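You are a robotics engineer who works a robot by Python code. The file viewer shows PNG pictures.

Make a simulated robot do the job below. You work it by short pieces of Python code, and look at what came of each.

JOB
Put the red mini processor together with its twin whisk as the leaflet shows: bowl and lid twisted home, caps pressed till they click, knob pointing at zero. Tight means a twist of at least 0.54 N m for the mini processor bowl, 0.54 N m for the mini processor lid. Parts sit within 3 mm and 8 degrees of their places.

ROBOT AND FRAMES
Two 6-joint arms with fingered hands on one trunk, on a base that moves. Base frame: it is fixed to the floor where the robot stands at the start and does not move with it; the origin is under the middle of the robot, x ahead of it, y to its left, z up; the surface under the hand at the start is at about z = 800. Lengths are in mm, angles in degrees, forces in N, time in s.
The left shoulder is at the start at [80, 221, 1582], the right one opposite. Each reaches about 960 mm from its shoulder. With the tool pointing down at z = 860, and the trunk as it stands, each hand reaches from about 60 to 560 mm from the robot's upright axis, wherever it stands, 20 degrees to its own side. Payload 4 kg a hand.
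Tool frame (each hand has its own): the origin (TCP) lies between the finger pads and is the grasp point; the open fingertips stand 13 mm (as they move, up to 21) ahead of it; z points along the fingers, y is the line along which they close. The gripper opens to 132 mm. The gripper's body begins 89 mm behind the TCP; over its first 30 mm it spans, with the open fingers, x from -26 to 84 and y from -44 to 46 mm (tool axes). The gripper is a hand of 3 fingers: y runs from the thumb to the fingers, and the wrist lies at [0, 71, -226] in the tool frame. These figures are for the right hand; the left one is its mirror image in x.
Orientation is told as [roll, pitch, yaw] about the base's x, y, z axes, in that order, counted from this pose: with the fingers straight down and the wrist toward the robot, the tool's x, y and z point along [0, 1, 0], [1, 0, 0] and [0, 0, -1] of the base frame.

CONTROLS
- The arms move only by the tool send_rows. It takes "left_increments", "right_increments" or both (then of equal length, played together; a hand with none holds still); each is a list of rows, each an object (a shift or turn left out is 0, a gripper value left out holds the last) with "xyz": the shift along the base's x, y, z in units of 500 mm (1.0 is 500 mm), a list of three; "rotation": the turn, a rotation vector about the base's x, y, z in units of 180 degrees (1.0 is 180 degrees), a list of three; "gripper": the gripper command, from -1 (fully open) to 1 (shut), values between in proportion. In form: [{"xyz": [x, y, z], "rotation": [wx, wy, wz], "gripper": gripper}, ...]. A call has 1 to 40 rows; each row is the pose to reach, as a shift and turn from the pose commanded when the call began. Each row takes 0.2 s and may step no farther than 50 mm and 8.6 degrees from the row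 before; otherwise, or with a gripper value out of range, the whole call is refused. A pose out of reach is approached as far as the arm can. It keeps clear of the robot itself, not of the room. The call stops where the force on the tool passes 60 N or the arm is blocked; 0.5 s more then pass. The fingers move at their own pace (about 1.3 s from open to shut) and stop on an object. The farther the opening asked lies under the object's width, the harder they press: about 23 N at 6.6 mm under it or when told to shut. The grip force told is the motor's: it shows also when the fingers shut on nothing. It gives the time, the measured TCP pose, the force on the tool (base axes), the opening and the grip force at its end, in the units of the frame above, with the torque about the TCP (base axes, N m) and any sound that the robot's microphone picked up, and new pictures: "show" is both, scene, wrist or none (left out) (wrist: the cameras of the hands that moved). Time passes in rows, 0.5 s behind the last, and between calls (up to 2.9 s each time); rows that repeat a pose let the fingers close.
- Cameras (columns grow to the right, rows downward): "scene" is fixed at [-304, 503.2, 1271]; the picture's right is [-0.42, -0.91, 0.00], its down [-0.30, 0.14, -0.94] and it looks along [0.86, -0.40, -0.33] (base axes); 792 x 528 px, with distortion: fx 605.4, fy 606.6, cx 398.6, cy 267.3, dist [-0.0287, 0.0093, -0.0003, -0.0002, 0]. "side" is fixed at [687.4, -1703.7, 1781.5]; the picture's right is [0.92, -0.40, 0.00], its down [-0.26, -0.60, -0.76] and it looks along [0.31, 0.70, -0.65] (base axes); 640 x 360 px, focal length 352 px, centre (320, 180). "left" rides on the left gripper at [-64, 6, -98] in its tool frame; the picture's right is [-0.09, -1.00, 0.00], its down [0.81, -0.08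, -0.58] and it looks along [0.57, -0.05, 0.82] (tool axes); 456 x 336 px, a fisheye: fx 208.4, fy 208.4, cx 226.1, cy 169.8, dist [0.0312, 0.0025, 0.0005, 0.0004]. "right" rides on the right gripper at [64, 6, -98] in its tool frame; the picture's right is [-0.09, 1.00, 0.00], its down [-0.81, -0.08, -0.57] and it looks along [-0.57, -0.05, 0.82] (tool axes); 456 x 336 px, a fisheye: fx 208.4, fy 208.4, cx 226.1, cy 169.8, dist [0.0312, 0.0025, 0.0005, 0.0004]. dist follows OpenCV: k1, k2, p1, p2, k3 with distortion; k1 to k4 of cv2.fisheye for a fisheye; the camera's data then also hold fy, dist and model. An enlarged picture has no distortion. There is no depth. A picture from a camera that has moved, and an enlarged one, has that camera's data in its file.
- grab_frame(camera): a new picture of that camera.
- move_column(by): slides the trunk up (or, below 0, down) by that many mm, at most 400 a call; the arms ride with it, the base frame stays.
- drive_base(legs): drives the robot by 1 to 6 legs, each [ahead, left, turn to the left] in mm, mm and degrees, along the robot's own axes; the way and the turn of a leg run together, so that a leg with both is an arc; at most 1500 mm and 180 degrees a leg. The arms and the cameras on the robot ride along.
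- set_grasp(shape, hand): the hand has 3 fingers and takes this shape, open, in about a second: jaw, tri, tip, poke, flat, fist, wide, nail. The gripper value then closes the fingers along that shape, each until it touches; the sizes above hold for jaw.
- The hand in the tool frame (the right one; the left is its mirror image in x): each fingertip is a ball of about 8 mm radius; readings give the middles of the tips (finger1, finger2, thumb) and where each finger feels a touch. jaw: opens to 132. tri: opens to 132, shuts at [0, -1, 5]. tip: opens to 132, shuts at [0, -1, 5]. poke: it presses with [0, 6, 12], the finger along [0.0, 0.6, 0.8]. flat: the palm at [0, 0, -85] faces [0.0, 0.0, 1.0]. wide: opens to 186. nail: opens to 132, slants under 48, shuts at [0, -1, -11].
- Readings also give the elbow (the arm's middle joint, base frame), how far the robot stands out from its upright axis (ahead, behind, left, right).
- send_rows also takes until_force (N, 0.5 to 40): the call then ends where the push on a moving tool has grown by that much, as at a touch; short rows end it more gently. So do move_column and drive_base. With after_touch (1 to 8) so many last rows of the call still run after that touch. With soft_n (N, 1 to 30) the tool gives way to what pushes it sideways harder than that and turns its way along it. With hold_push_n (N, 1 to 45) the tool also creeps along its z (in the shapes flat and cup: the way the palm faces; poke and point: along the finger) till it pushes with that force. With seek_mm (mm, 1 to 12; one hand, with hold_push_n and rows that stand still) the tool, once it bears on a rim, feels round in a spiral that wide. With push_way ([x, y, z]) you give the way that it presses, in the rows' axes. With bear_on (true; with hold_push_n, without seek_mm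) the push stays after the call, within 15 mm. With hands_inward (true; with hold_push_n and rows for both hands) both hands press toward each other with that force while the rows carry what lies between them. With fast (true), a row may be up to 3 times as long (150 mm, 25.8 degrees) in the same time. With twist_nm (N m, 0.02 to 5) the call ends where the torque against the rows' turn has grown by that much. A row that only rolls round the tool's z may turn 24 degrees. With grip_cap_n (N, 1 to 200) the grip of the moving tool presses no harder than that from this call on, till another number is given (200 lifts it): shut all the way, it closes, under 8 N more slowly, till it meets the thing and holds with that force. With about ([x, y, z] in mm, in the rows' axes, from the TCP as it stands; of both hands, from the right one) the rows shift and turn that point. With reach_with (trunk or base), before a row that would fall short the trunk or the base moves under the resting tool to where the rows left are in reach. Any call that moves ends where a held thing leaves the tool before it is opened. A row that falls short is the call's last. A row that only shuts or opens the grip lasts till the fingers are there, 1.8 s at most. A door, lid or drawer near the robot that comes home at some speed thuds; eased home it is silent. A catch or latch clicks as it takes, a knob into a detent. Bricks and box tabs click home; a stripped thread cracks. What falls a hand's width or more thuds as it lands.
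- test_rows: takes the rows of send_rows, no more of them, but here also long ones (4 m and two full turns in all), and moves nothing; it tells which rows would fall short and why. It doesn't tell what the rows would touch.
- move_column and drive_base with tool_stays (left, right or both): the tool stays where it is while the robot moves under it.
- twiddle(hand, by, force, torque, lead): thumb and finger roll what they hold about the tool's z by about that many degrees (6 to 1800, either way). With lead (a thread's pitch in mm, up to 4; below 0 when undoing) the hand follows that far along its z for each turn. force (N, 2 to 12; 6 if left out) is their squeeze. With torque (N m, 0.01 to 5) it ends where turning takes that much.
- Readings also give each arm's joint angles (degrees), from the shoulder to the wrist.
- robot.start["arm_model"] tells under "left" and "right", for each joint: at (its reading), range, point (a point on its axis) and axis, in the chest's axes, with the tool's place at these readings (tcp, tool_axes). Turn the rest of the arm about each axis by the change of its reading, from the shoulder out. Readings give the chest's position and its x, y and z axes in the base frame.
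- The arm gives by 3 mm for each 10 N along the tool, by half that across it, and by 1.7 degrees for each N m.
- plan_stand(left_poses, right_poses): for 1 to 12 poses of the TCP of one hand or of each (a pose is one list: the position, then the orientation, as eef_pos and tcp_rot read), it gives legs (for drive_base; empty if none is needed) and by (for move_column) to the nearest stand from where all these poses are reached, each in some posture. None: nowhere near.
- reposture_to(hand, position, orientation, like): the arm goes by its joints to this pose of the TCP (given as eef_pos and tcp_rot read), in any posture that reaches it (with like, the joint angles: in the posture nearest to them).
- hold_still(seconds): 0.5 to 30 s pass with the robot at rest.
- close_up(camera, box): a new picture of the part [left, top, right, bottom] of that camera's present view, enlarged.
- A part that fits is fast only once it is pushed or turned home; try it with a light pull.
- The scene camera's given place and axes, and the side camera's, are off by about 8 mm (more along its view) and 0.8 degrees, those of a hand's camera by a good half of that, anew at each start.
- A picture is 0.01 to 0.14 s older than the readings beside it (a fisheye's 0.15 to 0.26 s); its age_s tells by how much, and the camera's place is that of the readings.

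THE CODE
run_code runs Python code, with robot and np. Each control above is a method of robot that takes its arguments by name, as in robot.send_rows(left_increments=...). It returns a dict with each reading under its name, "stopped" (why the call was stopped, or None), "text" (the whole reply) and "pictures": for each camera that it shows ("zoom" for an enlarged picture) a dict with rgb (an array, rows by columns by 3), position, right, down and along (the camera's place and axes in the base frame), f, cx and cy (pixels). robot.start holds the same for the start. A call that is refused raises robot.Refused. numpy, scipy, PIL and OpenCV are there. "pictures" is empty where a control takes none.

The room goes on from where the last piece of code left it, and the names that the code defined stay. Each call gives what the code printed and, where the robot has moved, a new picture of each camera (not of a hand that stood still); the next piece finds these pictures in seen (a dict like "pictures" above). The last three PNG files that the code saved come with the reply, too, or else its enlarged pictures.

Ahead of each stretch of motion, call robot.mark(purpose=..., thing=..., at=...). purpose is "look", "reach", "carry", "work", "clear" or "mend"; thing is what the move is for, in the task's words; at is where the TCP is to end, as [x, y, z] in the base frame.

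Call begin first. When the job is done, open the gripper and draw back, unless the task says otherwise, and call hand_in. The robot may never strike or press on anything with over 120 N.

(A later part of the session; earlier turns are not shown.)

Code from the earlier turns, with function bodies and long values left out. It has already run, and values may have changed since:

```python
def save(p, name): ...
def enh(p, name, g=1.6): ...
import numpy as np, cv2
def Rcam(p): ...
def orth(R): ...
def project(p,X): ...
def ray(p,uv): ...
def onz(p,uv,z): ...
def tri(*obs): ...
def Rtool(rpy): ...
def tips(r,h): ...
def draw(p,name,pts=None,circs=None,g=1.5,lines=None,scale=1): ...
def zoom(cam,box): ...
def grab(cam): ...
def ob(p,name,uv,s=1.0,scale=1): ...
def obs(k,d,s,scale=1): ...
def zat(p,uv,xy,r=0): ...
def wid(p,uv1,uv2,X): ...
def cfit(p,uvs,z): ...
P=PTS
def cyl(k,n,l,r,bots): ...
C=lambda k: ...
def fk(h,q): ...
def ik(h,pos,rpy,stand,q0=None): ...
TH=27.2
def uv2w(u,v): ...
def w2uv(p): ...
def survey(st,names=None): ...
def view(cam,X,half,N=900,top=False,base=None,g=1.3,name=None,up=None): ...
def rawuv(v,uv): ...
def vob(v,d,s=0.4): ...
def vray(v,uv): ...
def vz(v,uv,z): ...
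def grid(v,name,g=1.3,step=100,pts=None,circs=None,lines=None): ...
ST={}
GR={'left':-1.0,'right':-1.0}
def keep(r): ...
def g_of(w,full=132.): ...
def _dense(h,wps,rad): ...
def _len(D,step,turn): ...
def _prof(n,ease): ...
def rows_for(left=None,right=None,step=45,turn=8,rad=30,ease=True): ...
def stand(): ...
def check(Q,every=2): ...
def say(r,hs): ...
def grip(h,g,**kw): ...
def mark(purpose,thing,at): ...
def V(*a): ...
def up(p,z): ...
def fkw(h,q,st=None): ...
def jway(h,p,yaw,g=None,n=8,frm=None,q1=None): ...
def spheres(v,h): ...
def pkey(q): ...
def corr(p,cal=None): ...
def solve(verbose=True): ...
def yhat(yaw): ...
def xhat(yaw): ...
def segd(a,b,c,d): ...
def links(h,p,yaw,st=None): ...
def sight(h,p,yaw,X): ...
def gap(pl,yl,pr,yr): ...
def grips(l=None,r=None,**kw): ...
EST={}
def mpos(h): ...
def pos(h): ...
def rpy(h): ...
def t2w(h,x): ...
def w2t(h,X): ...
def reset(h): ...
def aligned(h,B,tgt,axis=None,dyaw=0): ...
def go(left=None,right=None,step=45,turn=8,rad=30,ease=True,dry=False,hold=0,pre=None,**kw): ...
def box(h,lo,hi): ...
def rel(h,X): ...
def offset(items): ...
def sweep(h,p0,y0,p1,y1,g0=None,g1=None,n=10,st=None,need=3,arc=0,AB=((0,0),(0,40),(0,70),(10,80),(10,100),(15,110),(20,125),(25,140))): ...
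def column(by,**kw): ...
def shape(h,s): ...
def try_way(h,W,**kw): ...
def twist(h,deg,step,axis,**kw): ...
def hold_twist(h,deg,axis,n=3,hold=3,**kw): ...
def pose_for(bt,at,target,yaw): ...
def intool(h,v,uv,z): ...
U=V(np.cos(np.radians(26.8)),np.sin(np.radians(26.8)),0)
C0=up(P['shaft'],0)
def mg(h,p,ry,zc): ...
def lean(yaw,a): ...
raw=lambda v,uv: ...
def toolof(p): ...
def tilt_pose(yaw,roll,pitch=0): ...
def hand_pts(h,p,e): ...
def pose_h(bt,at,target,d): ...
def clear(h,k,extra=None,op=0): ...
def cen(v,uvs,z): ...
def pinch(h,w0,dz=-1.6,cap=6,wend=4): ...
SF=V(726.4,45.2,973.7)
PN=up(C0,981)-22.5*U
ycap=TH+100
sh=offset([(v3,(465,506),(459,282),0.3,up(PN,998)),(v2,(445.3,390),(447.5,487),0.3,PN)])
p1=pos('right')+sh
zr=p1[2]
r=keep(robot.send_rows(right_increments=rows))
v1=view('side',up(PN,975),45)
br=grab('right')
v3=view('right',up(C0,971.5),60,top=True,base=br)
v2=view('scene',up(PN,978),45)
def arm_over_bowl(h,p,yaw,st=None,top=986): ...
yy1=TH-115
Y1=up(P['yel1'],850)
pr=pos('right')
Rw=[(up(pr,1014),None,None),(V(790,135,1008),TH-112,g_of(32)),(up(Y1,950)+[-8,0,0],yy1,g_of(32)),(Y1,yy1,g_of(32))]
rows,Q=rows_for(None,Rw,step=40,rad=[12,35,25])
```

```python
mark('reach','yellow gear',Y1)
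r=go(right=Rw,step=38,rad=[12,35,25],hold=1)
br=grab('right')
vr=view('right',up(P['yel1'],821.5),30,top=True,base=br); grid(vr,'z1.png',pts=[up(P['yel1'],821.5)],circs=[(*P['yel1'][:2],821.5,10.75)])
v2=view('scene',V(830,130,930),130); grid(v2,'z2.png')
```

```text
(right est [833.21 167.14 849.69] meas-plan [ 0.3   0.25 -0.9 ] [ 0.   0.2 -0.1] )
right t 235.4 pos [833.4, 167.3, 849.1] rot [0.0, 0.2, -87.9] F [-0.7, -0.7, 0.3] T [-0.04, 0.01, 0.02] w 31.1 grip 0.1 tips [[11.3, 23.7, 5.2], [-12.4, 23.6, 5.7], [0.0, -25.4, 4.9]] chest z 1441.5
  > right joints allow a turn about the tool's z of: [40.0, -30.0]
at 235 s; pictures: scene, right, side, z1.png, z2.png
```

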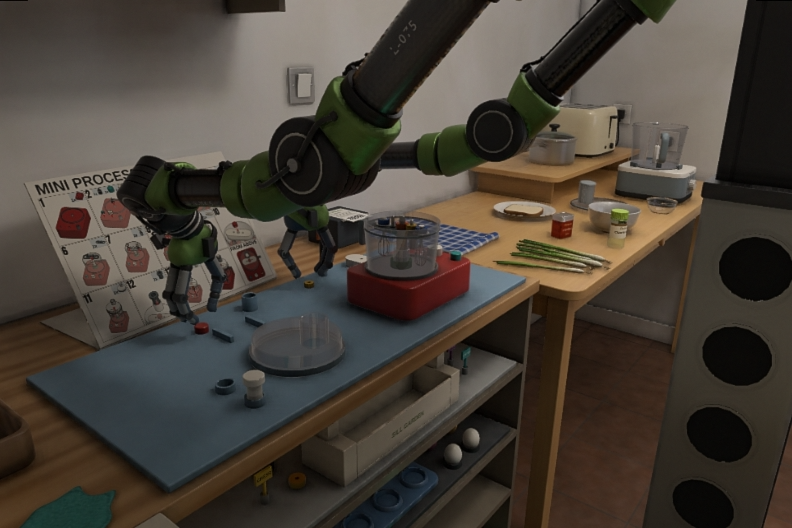

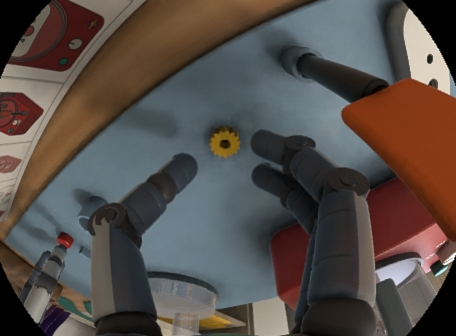

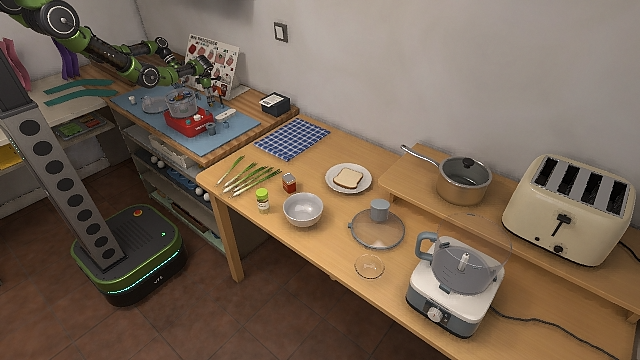

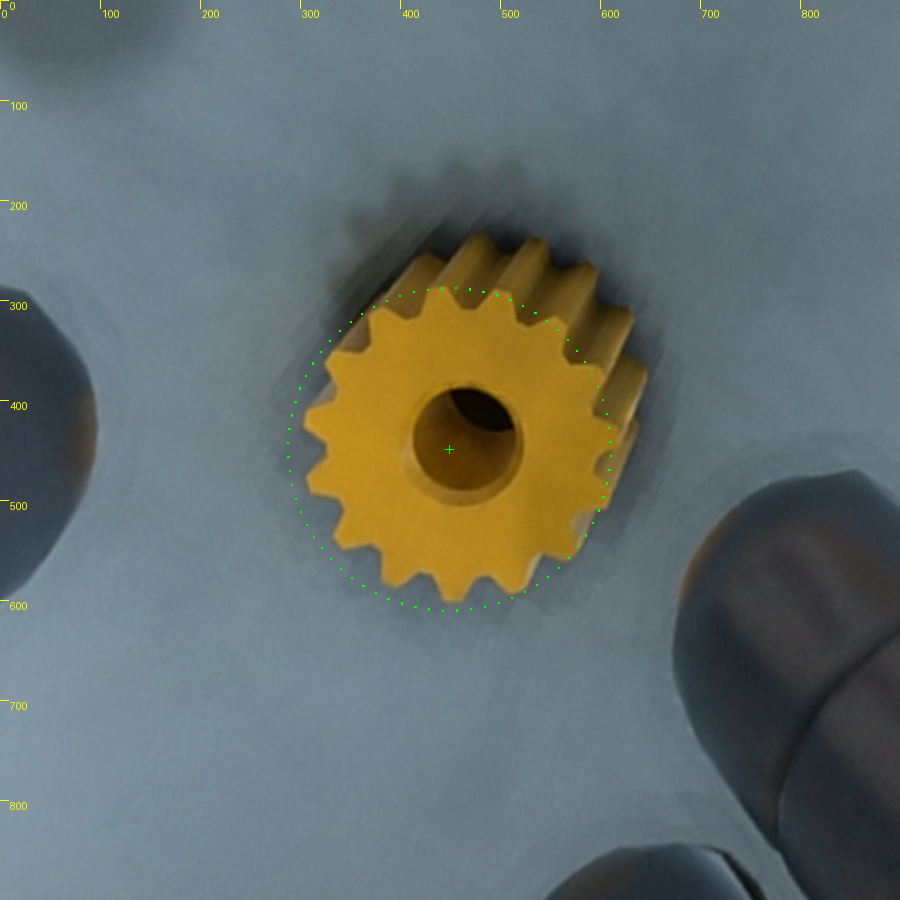

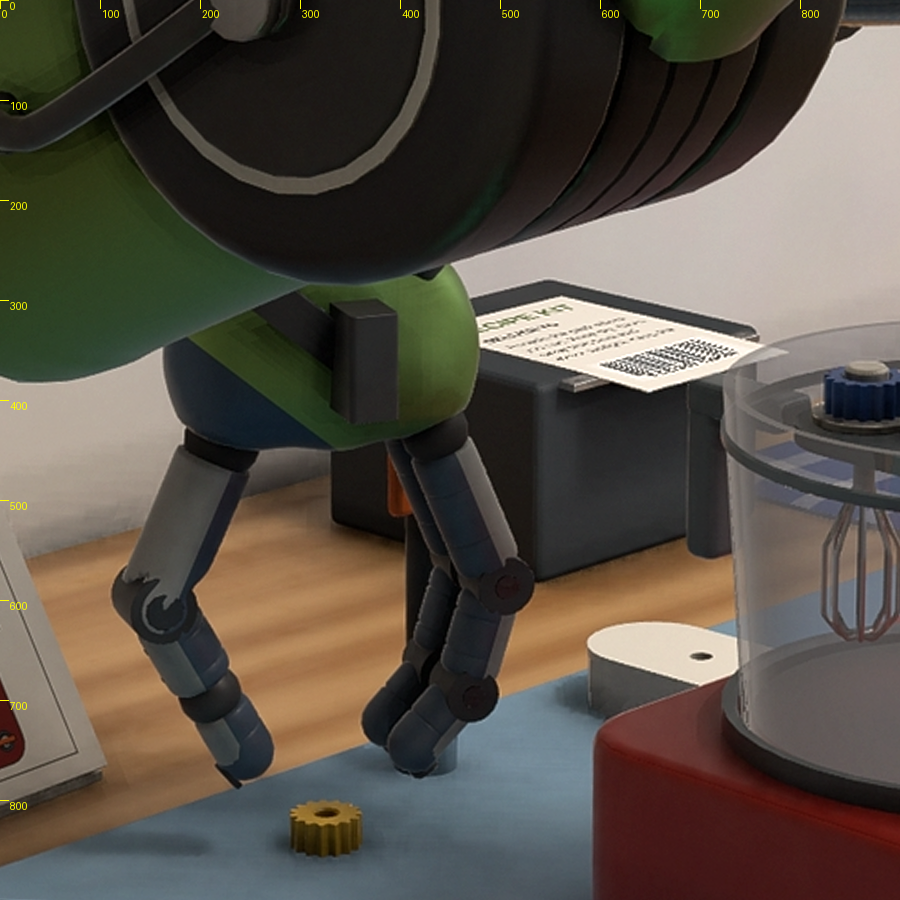

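```python
GY=vz(vr,(463,443),821.5); tr=up(GY,826)-2.0*yhat(yy1); pr=pos('right'); print(GY)
mark('reach','yellow gear',tr)
seq=[(0.5,845,31),(1,840,31),(1,835,31),(1,830.5,31),(1,828,27),(1,826.7,27),(1,825.4,27),(1,824.1,27),(1,822.8,27)]
rows=[dict(xyz=(up(pr+(tr-pr)*f-pr,z-pr[2])/500).tolist(),gripper=g_of(w)) for f,z,w in seq]
r=keep(robot.send_rows(right_increments=rows,until_force=2)); say(r,['right']); EST['right']=up(tr,mpos('right')[2])
assert 823.5<mpos('right')[2]<828.5
rows=[dict(xyz=[0,0,-0.9/500],gripper=g_of(3))]*4
r=keep(robot.send_rows(right_increments=rows,grip_cap_n=6)); say(r,['right']); EST['right']=pos('right')+[0,0,-0.9]; GR['right']=g_of(3)
if 8<r['right_width']<14:
    pr=pos('right'); mark('carry','yellow gear',up(pr,845))
    r=keep(robot.send_rows(right_increments=[dict(xyz=[0,0,z/500]) for z in(2,4,9,15,20)],grip_cap_n=5)); say(r,['right']); EST['right']=pr+[0,0,20]
br=grab('right'); vr=view('right',t2w('right',[0,1,5]),30,base=br); grid(vr,'z1.png',pts=tips(ST,'right'))
v2=view('scene',t2w('right',[0,1,5]),35); grid(v2,'z2.png')
```

```text
[833.9  166.44 821.5 ]
STOPPED: stopped in row 8 (right hand): the force on the tool changed by as much as was asked; the commanded pose now lies on the row's line, as far along as the tool got
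right t 237.6 pos [834.1, 169.7, 826.3] rot [0.0, 0.1, -87.9] F [0.6, -1.3, 0.8] T [-0.02, -0.03, 0.01] w 28.0 grip 0.1 tips [[12.4, 22.1, 5.1], [-11.7, 21.2, 5.6], [0.3, -22.0, 4.4]] chest z 1441.5
  > right_touch: [[10.5, 20.8, 14.5], -, [0.2, -23.7, 13.8]]
  > right joints allow a turn about the tool's z of: [40.0, -20.0]
  > stopped in row 8 (right hand): the force on the tool changed by as much as was asked; the commanded pose now lies on the row's line, as far along as the tool got
right t 239.0 pos [834.3, 169.8, 826.3] rot [-0.1, 0.4, -87.8] F [-0.8, 0.4, 2.8] T [-0.04, 0.0, 0.01] w 11.0 grip 5.4 tips [[11.7, 12.7, 4.9], [-11.3, 11.6, 5.9], [0.0, -13.5, 4.5]] chest z 1441.5
  > left_mean force: [0.02, -0.34, 0.02]
  > right_mean force: [-0.46, 1.51, 3.35]
  > right_touch: [[8.2, 7.6, 5.3], [-8.3, 7.9, 7.9], [0.2, -7.9, 4.9]]
  > right joints allow a turn about the tool's z of: [40.0, -20.0]
right t 240.7 pos [833.3, 170.2, 846.1] rot [0.0, 0.3, -87.8] F [0.8, 0.8, 0.2] T [-0.01, -0.02, 0.01] w 10.3 grip 4.7 tips [[11.7, 12.7, 4.9], [-11.3, 11.6, 5.9], [0.0, -13.5, 4.5]] chest z 1441.5
  > right_touch: [[8.6, 7.8, 4.8], [-8.4, 7.5, 6.0], [0.2, -6.7, 4.2]]
  > right joints allow a turn about the tool's z of: [40.0, -30.0]
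at 241 s; pictures: scene, right, side, z1.png, z2.png
```

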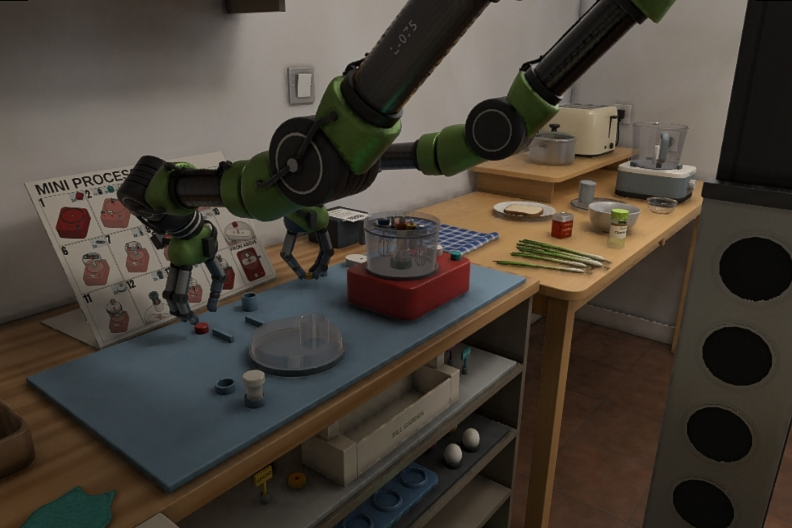

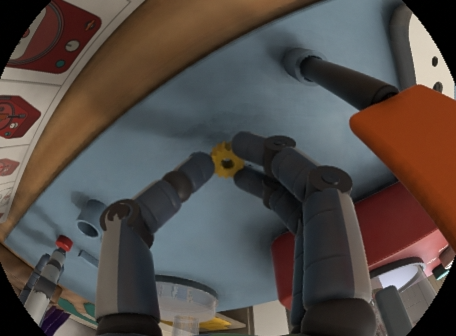

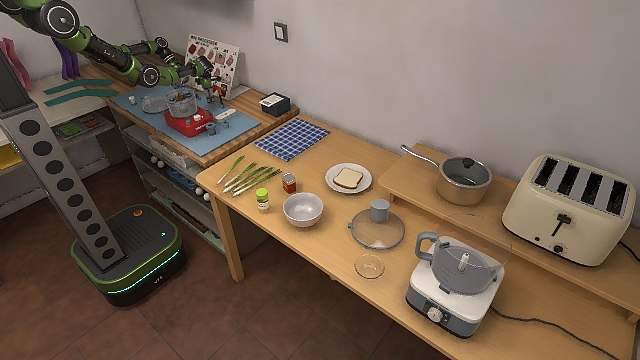

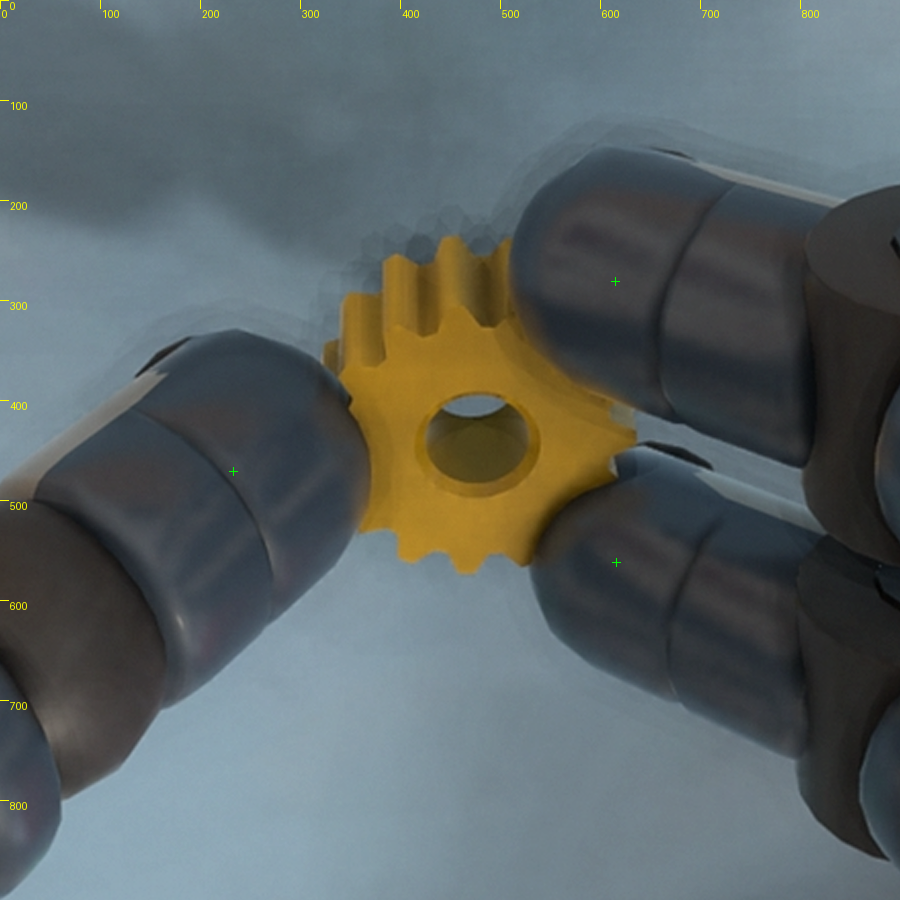

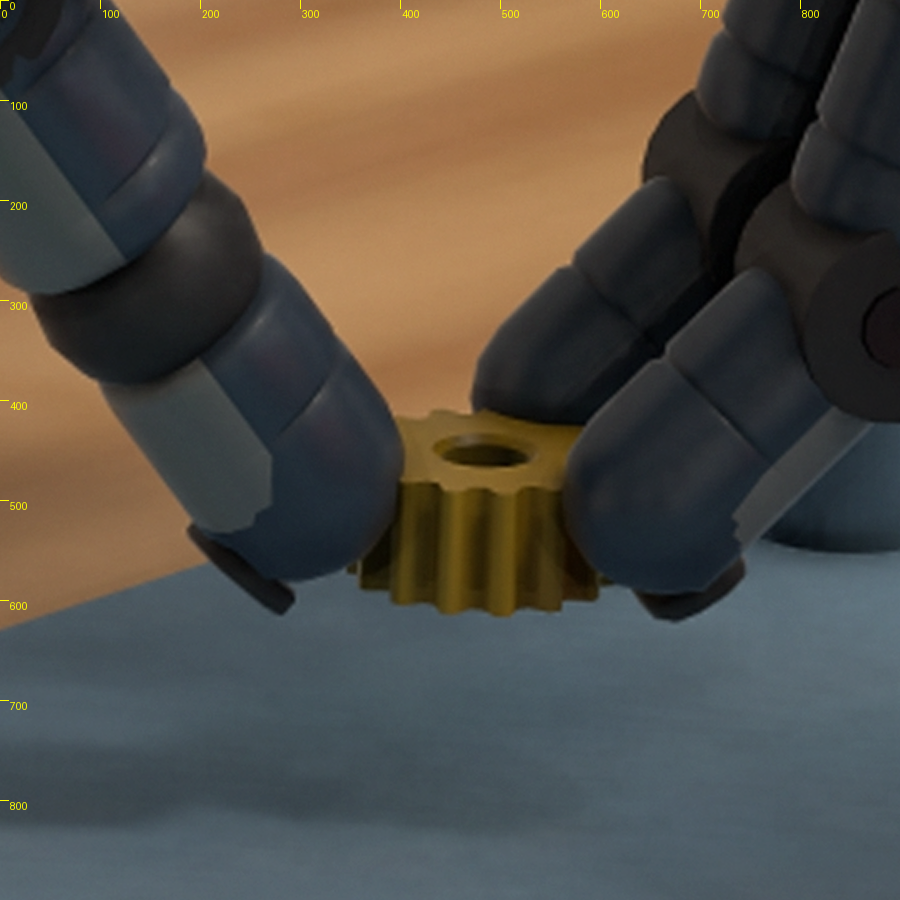

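```python
import inspect, os
PF=up(C0,981)+22.5*U
yr=TH-95
hr=up(PF,1003)-2.4*yhat(yr)
print(PF,hr,pos('right'),Y1)
path=[(up(pos('right'),950)+[-8,0,0],yy1,None),(V(790,135,1010),TH-112,None),(up(hr,1016)+[4,8,0],yr-2,None),(hr,yr,None)]
go(right=path,dry=True)
rows,Q=rows_for(None,path)
for k in Q['right']: print(np.round(k[:6],1),clear('right',k))
```

```text
[706.7   35.79 981.  ] [ 705.8    38.01 1003.  ] [833.82 168.44 845.4 ] [833.1  167.05 850.  ]
right rows 9 joint margins [48, 37, 23, 12, 7, 7] end q [  -4.   13.    0.  108.   42. -108.  118.]
every row is in reach
right 
[832.1 168.4 867.6   0.    0.1 -87.8] {'spat': 22, 'handle': 47, 'bowl': 77, 'base': 76, 'holder': 156, 'sleeve': 220}
[829.  168.4 908.1   0.    0.  -87.8] {'spat': 25, 'handle': 45, 'bowl': 76, 'base': 81, 'holder': 162, 'sleeve': 232}
[823.  165.3 947.9   0.    0.  -87.5] {'spat': 33, 'handle': 48, 'bowl': 69, 'base': 95, 'holder': 172, 'sleeve': 243}
[806.8 150.7 981.8   0.    0.  -86.2] {'spat': 57, 'handle': 44, 'bowl': 55, 'base': 105, 'holder': 171, 'sleeve': 244}
[ 784.7  128.8 1007.     0.     0.   -83.6] {'spat': 90, 'handle': 49, 'bowl': 39, 'base': 116, 'holder': 169, 'sleeve': 241}
[ 757.8   99.2 1012.4    0.     0.   -78.8] {'spat': 121, 'handle': 43, 'bowl': 14, 'base': 118, 'holder': 155, 'sleeve': 225}
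[ 730.6   69.1 1014.4    0.     0.   -73.7] {'spat': 154, 'handle': 44, 'bowl': 16, 'base': 120, 'holder': 142, 'sleeve': 211}
[ 710.8   46.3 1012.8    0.     0.   -69.7] {'spat': 179, 'handle': 47, 'bowl': 15, 'base': 119, 'holder': 133, 'sleeve': 200}
[ 705.8   38.  1003.     0.     0.   -67.8] {'spat': 183, 'handle': 44, 'bowl': 5, 'base': 109, 'holder': 123, 'sleeve': 189}
at 241 s; pictures: scene, side
```

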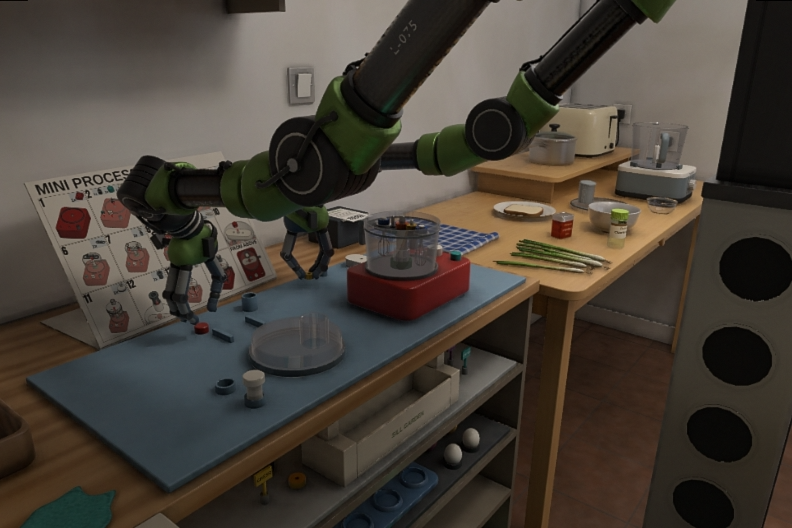

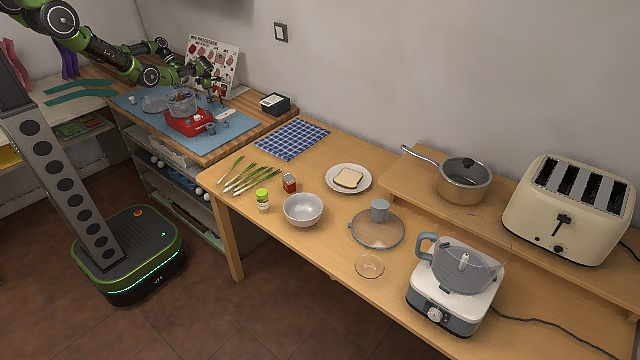

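```python
mark('carry','yellow gear',hr)
r=go(right=path)
print(tips(ST,'right'))
pr=grab('right'); ps=grab('scene')
vr=view('right',up(PF,988),40); vs=view('scene',up(PF,988),40)
grid(vr,'z1.png',pts=[PF]); grid(vs,'z2.png',pts=[PF])
```

```text
(right est [ 705.66   37.65 1003.56] meas-plan [-0.4  -1.01  1.6 ] [-0.2 -0.1  0.1] )
right t 242.9 pos [705.4, 37.0, 1004.6] rot [-0.2, -0.1, -67.7] F [0.3, 0.2, 0.4] T [0.03, -0.01, -0.04] w 10.8 grip 5.0 tips [[11.7, 12.7, 4.9], [-11.3, 11.6, 5.9], [0.0, -13.5, 4.5]] chest z 1441.9
  > right_touch: [[7.2, 7.7, 4.9], [-7.5, 5.9, 5.1], [0.2, -8.1, 3.9]]
  > right joints allow a turn about the tool's z of: [60.0, -10.0]
[[ 721.03   29.67  999.68]
 [ 699.33   21.96  998.76]
 [ 700.27   49.48 1000.08]]
at 243 s; pictures: scene, right, side, z1.png, z2.png
```

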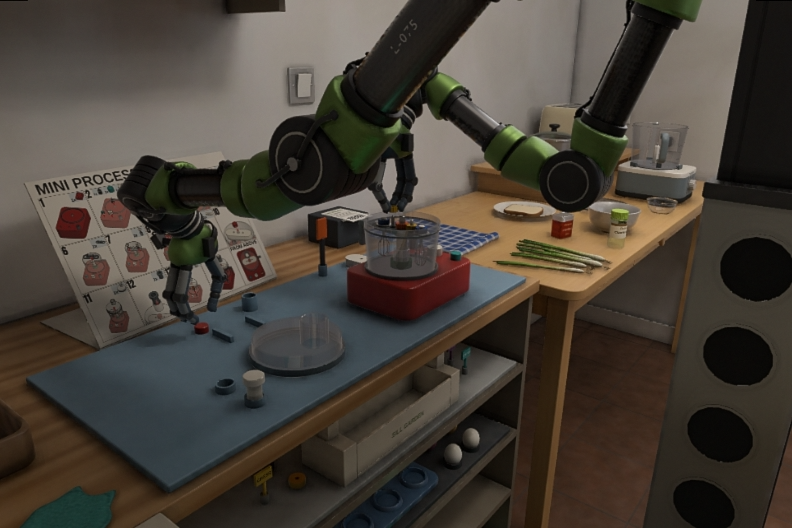

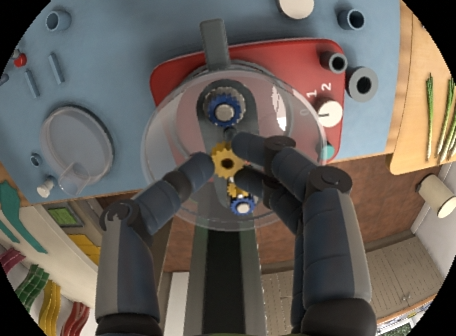

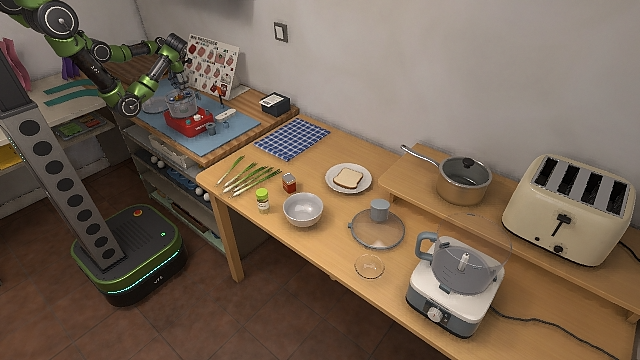

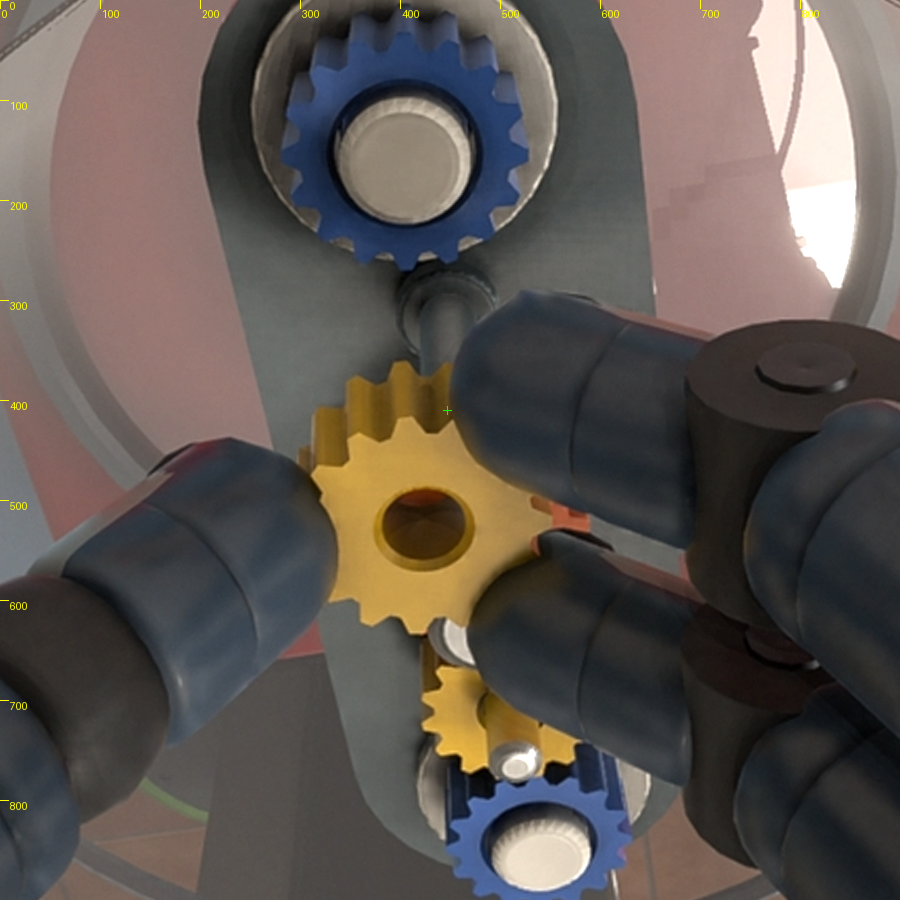

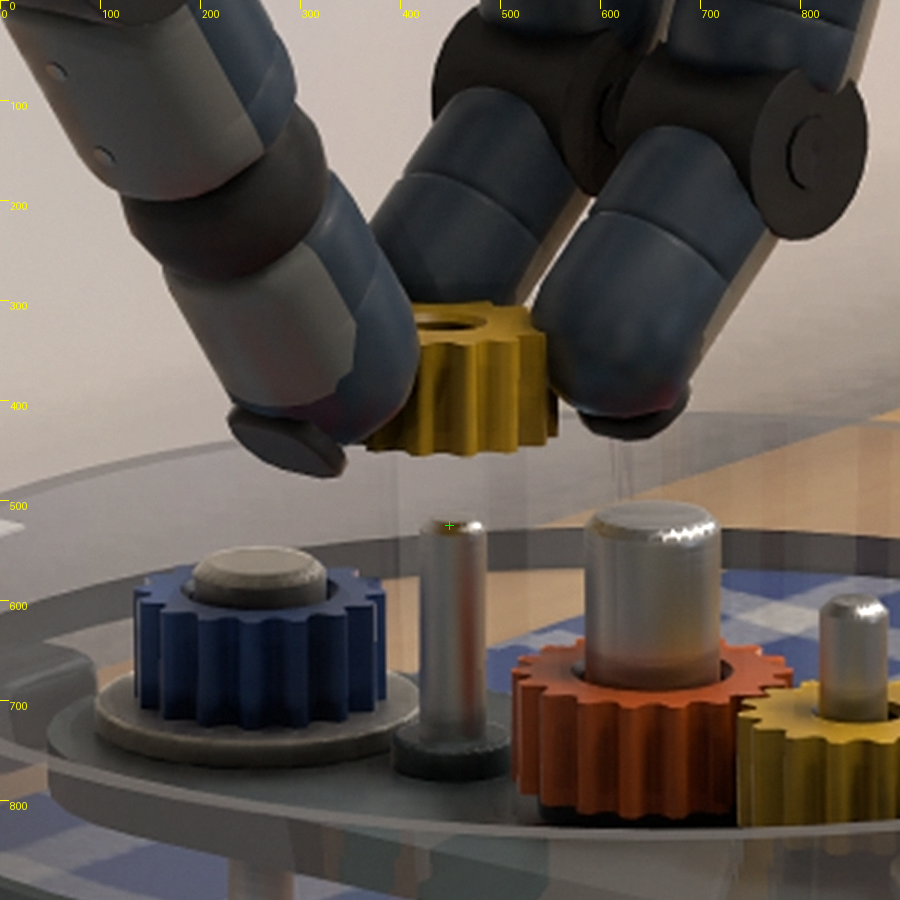

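```python
d=offset([(vr,(424,528),(447,335),0.4,up(PF,990)),(vs,(444,322),(453,525),0.5,up(PF,990))])
print(d, vz(vr,(424,528),999.5), vz(vr,(447,312),962.5), vz(vr,(405,165),973.7)-SF)
```

```text
shift [ 2.41 -2.  ] residuals [ 0. -0.]
[ 2.41 -2.    0.  ] [705.4   37.88 999.5 ] [707.99  35.79 962.5 ] [-0.54  0.47  0.  ]
at 243 s; pictures: none, as the robot has not moved
```

```python
p0=pos('right')
mark('carry','yellow gear',p0+d+[0,0,-15.5])
r=go(right=[(p0+d+[0,0,-3],yr,None),(p0+d+[0,0,-15.5],yr,None)],step=4,rad=1,until_force=3)
print(r['stopped'])
ps=grab('scene'); pr=grab('right')
vr=view('right',up(PF,980),40); vs=view('scene',up(PF,980),40)
grid(vr,'z1.png',pts=[PF]); grid(vs,'z2.png',pts=[PF])
```

```text
(right est [707.76  35.95 988.14] meas-plan [-0.87  0.85  0.24] [0.  0.2 0.1] )
right t 244.7 pos [707.2, 36.5, 988.3] rot [0.0, 0.2, -67.7] F [-0.8, 0.0, 0.1] T [0.0, 0.0, 0.04] w 10.6 grip 6.0 tips [[11.8, 12.0, 5.1], [-11.3, 11.6, 5.9], [0.8, -14.8, 3.8]] chest z 1441.9
  > right_touch: [[7.4, 6.8, 5.1], [-8.3, 7.0, 5.0], [-0.1, -8.0, 4.4]]
  > right joints allow a turn about the tool's z of: [60.0, -10.0]
None
at 245 s; pictures: scene, right, side, z1.png, z2.png
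```

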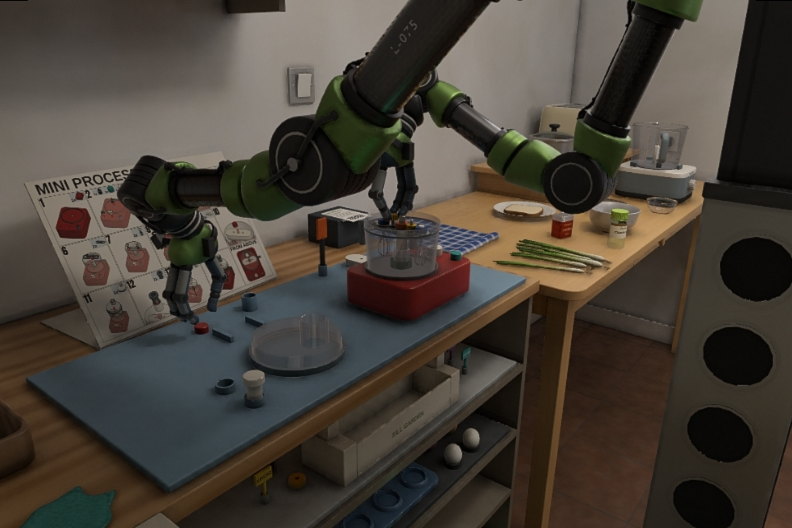

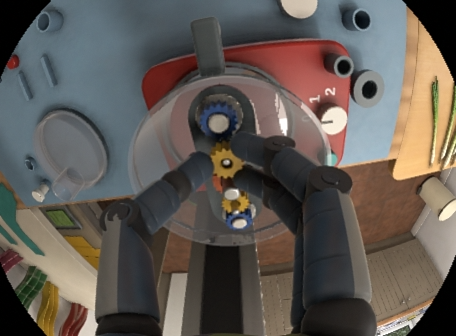

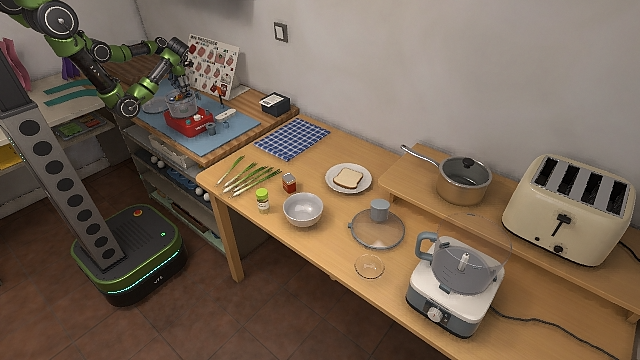

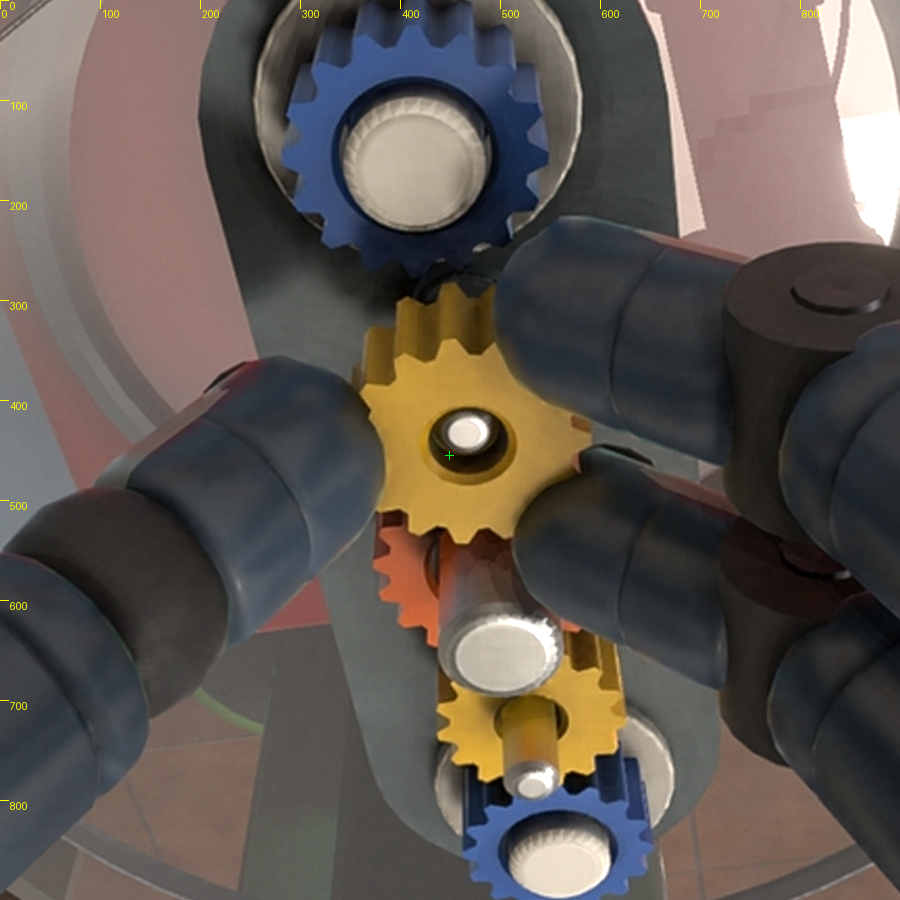

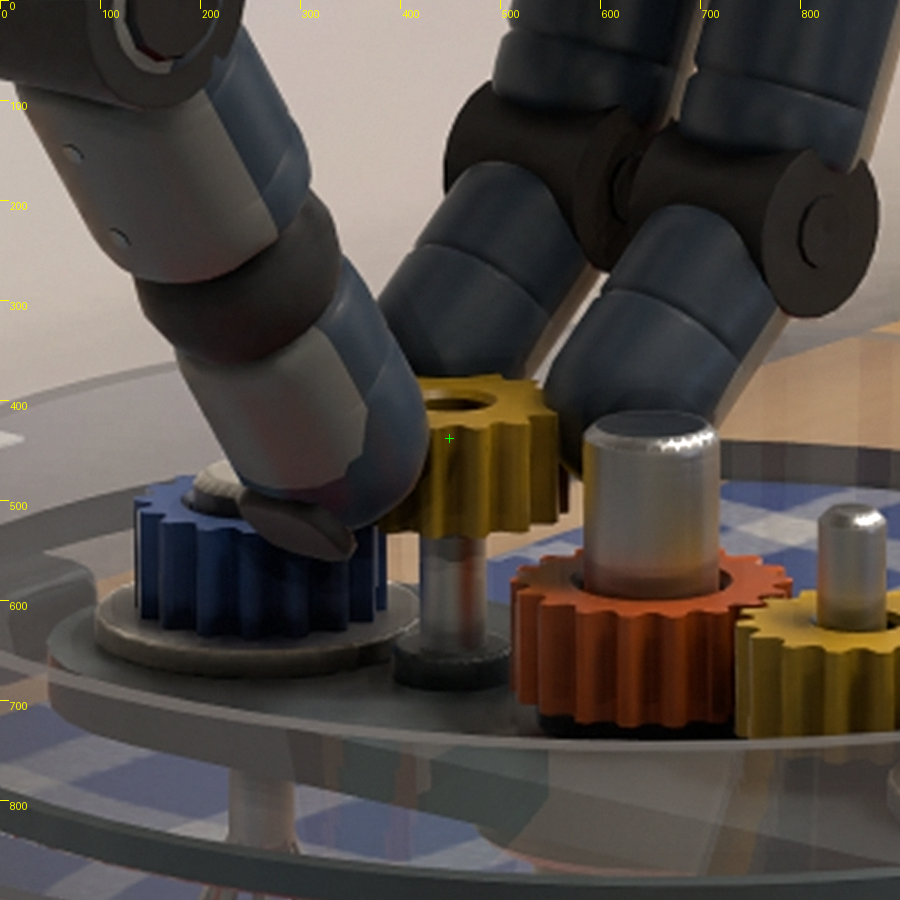

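```python
mark('clear','yellow gear',pos('right')+[0,0,-1.5])
rows=[dict(xyz=[0,0,-1.0/500]),dict(xyz=[0,0,-1.0/500],gripper=g_of(26))]+[dict(xyz=[0,0,-1.0/500],gripper=g_of(26))]
r=keep(robot.send_rows(right_increments=rows)); EST['right']=pos('right')+[0,0,-1.0]; GR['right']=g_of(26); say(r,['right'])
ps=grab('scene'); pr=grab('right')
vr=view('right',up(PF,975),40); vs=view('scene',up(C0,975),65)
grid(vr,'z1.png',pts=[PF]); grid(vs,'z2.png',pts=[PF])
```

```text
right t 246.1 pos [708.4, 36.6, 986.8] rot [0.0, 0.3, -67.7] F [0.0, 0.0, 0.3] T [0.01, -0.02, 0.01] w 24.4 grip 0.0 tips [[12.5, 21.1, 5.3], [-11.7, 20.8, 4.5], [0.0, -22.0, 5.0]] chest z 1441.9
  > left_mean force: [0.33, -0.11, -0.25]
  > right_mean force: [-0.09, -0.12, -0.05]
  > right joints allow a turn about the tool's z of: [60.0, -10.0]
at 246 s; pictures: scene, right, side, z1.png, z2.png
```

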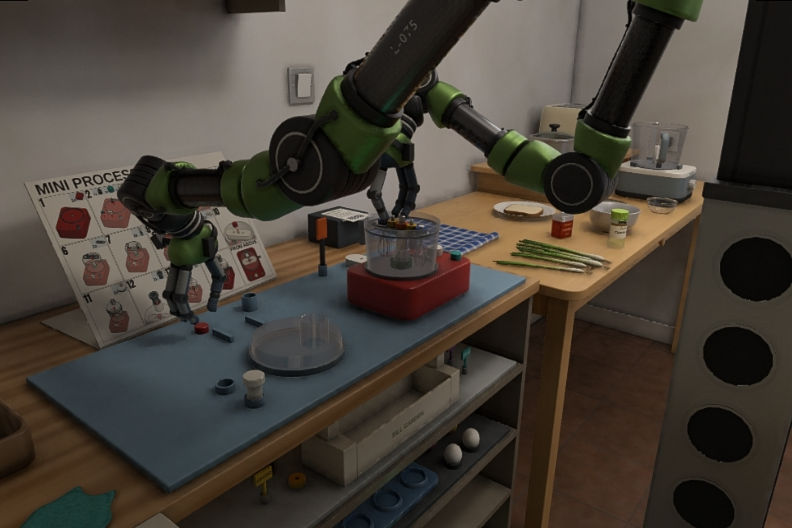

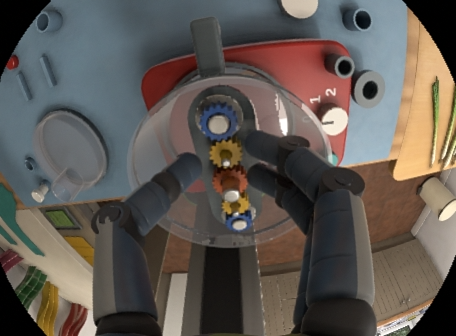

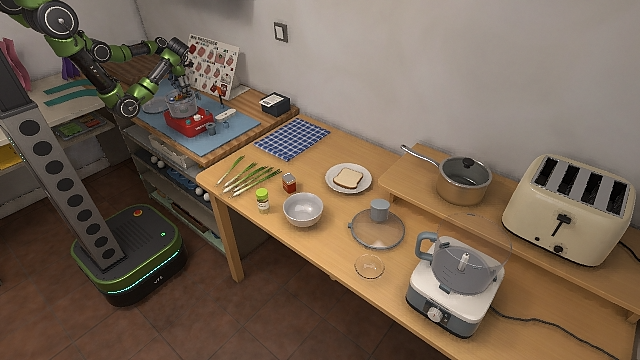

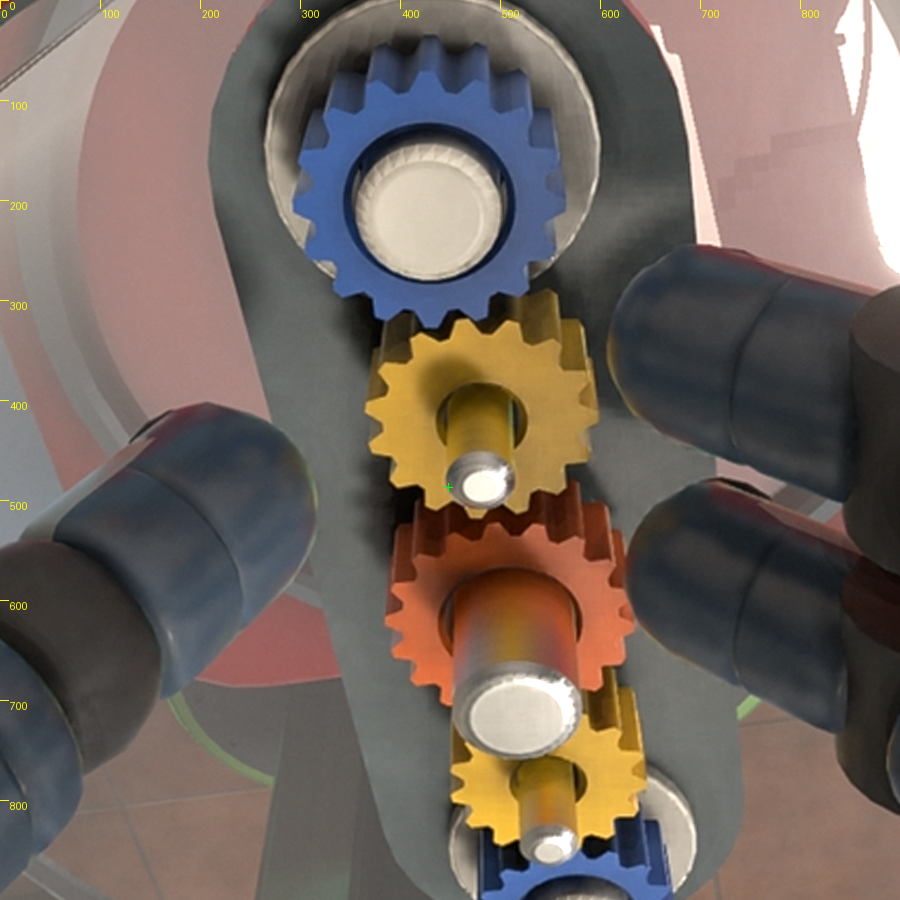

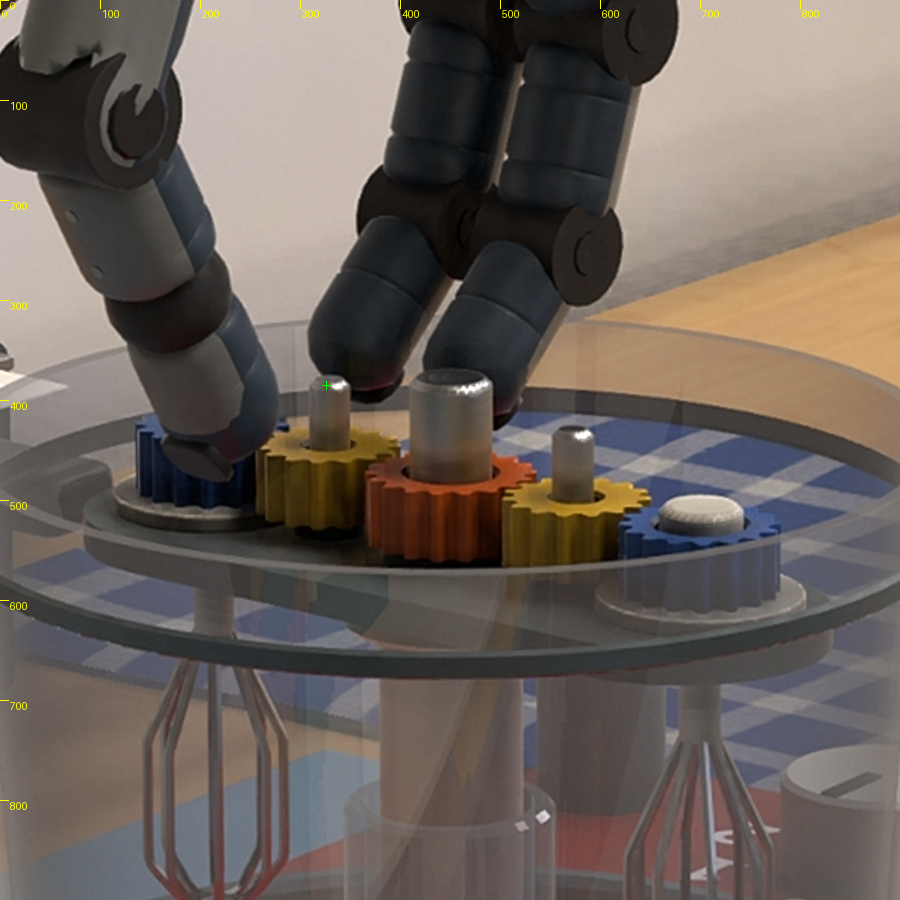

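```python
a=vz(vr,(481,480),980.5); b=vz(vr,(549,845),980.5); c=vz(vr,(517,711),985); s=vz(vr,(429,215),973.7)
print(a,b,c,s,(a+b)/2, np.degrees(np.arctan2(*(a-b)[1::-1])), np.degrees(np.arctan2(*(s-b)[1::-1])), np.linalg.norm(a-b))
v1=view('side',up(P['covm'],820),120); grid(v1,'z1.png',pts=[P['covm']])
v2=view('right',up(P['covm'],831),120,top=True,base=pr); grid(v2,'z2.png',pts=[P['covm']])
print(os.listdir('pics')[:10], len(os.listdir('pics')))
```

```text
[707.86  33.24 980.5 ] [667.1   13.89 980.5 ] [687.46  23.77 985.  ] [727.22  43.39 973.7 ] [687.48  23.56 980.5 ] 25.389513093284858 26.134644104018633 45.12086190591676
['011_zoom.png', '147_right.json', '001_scene.png', '643_side.png', '624_zoom.json', '482_zoom.json', '595_side.png', '507_left.png', '257_scene.png', '252_zoom.png'] 1940
at 246 s; pictures: z1.png, z2.png
```

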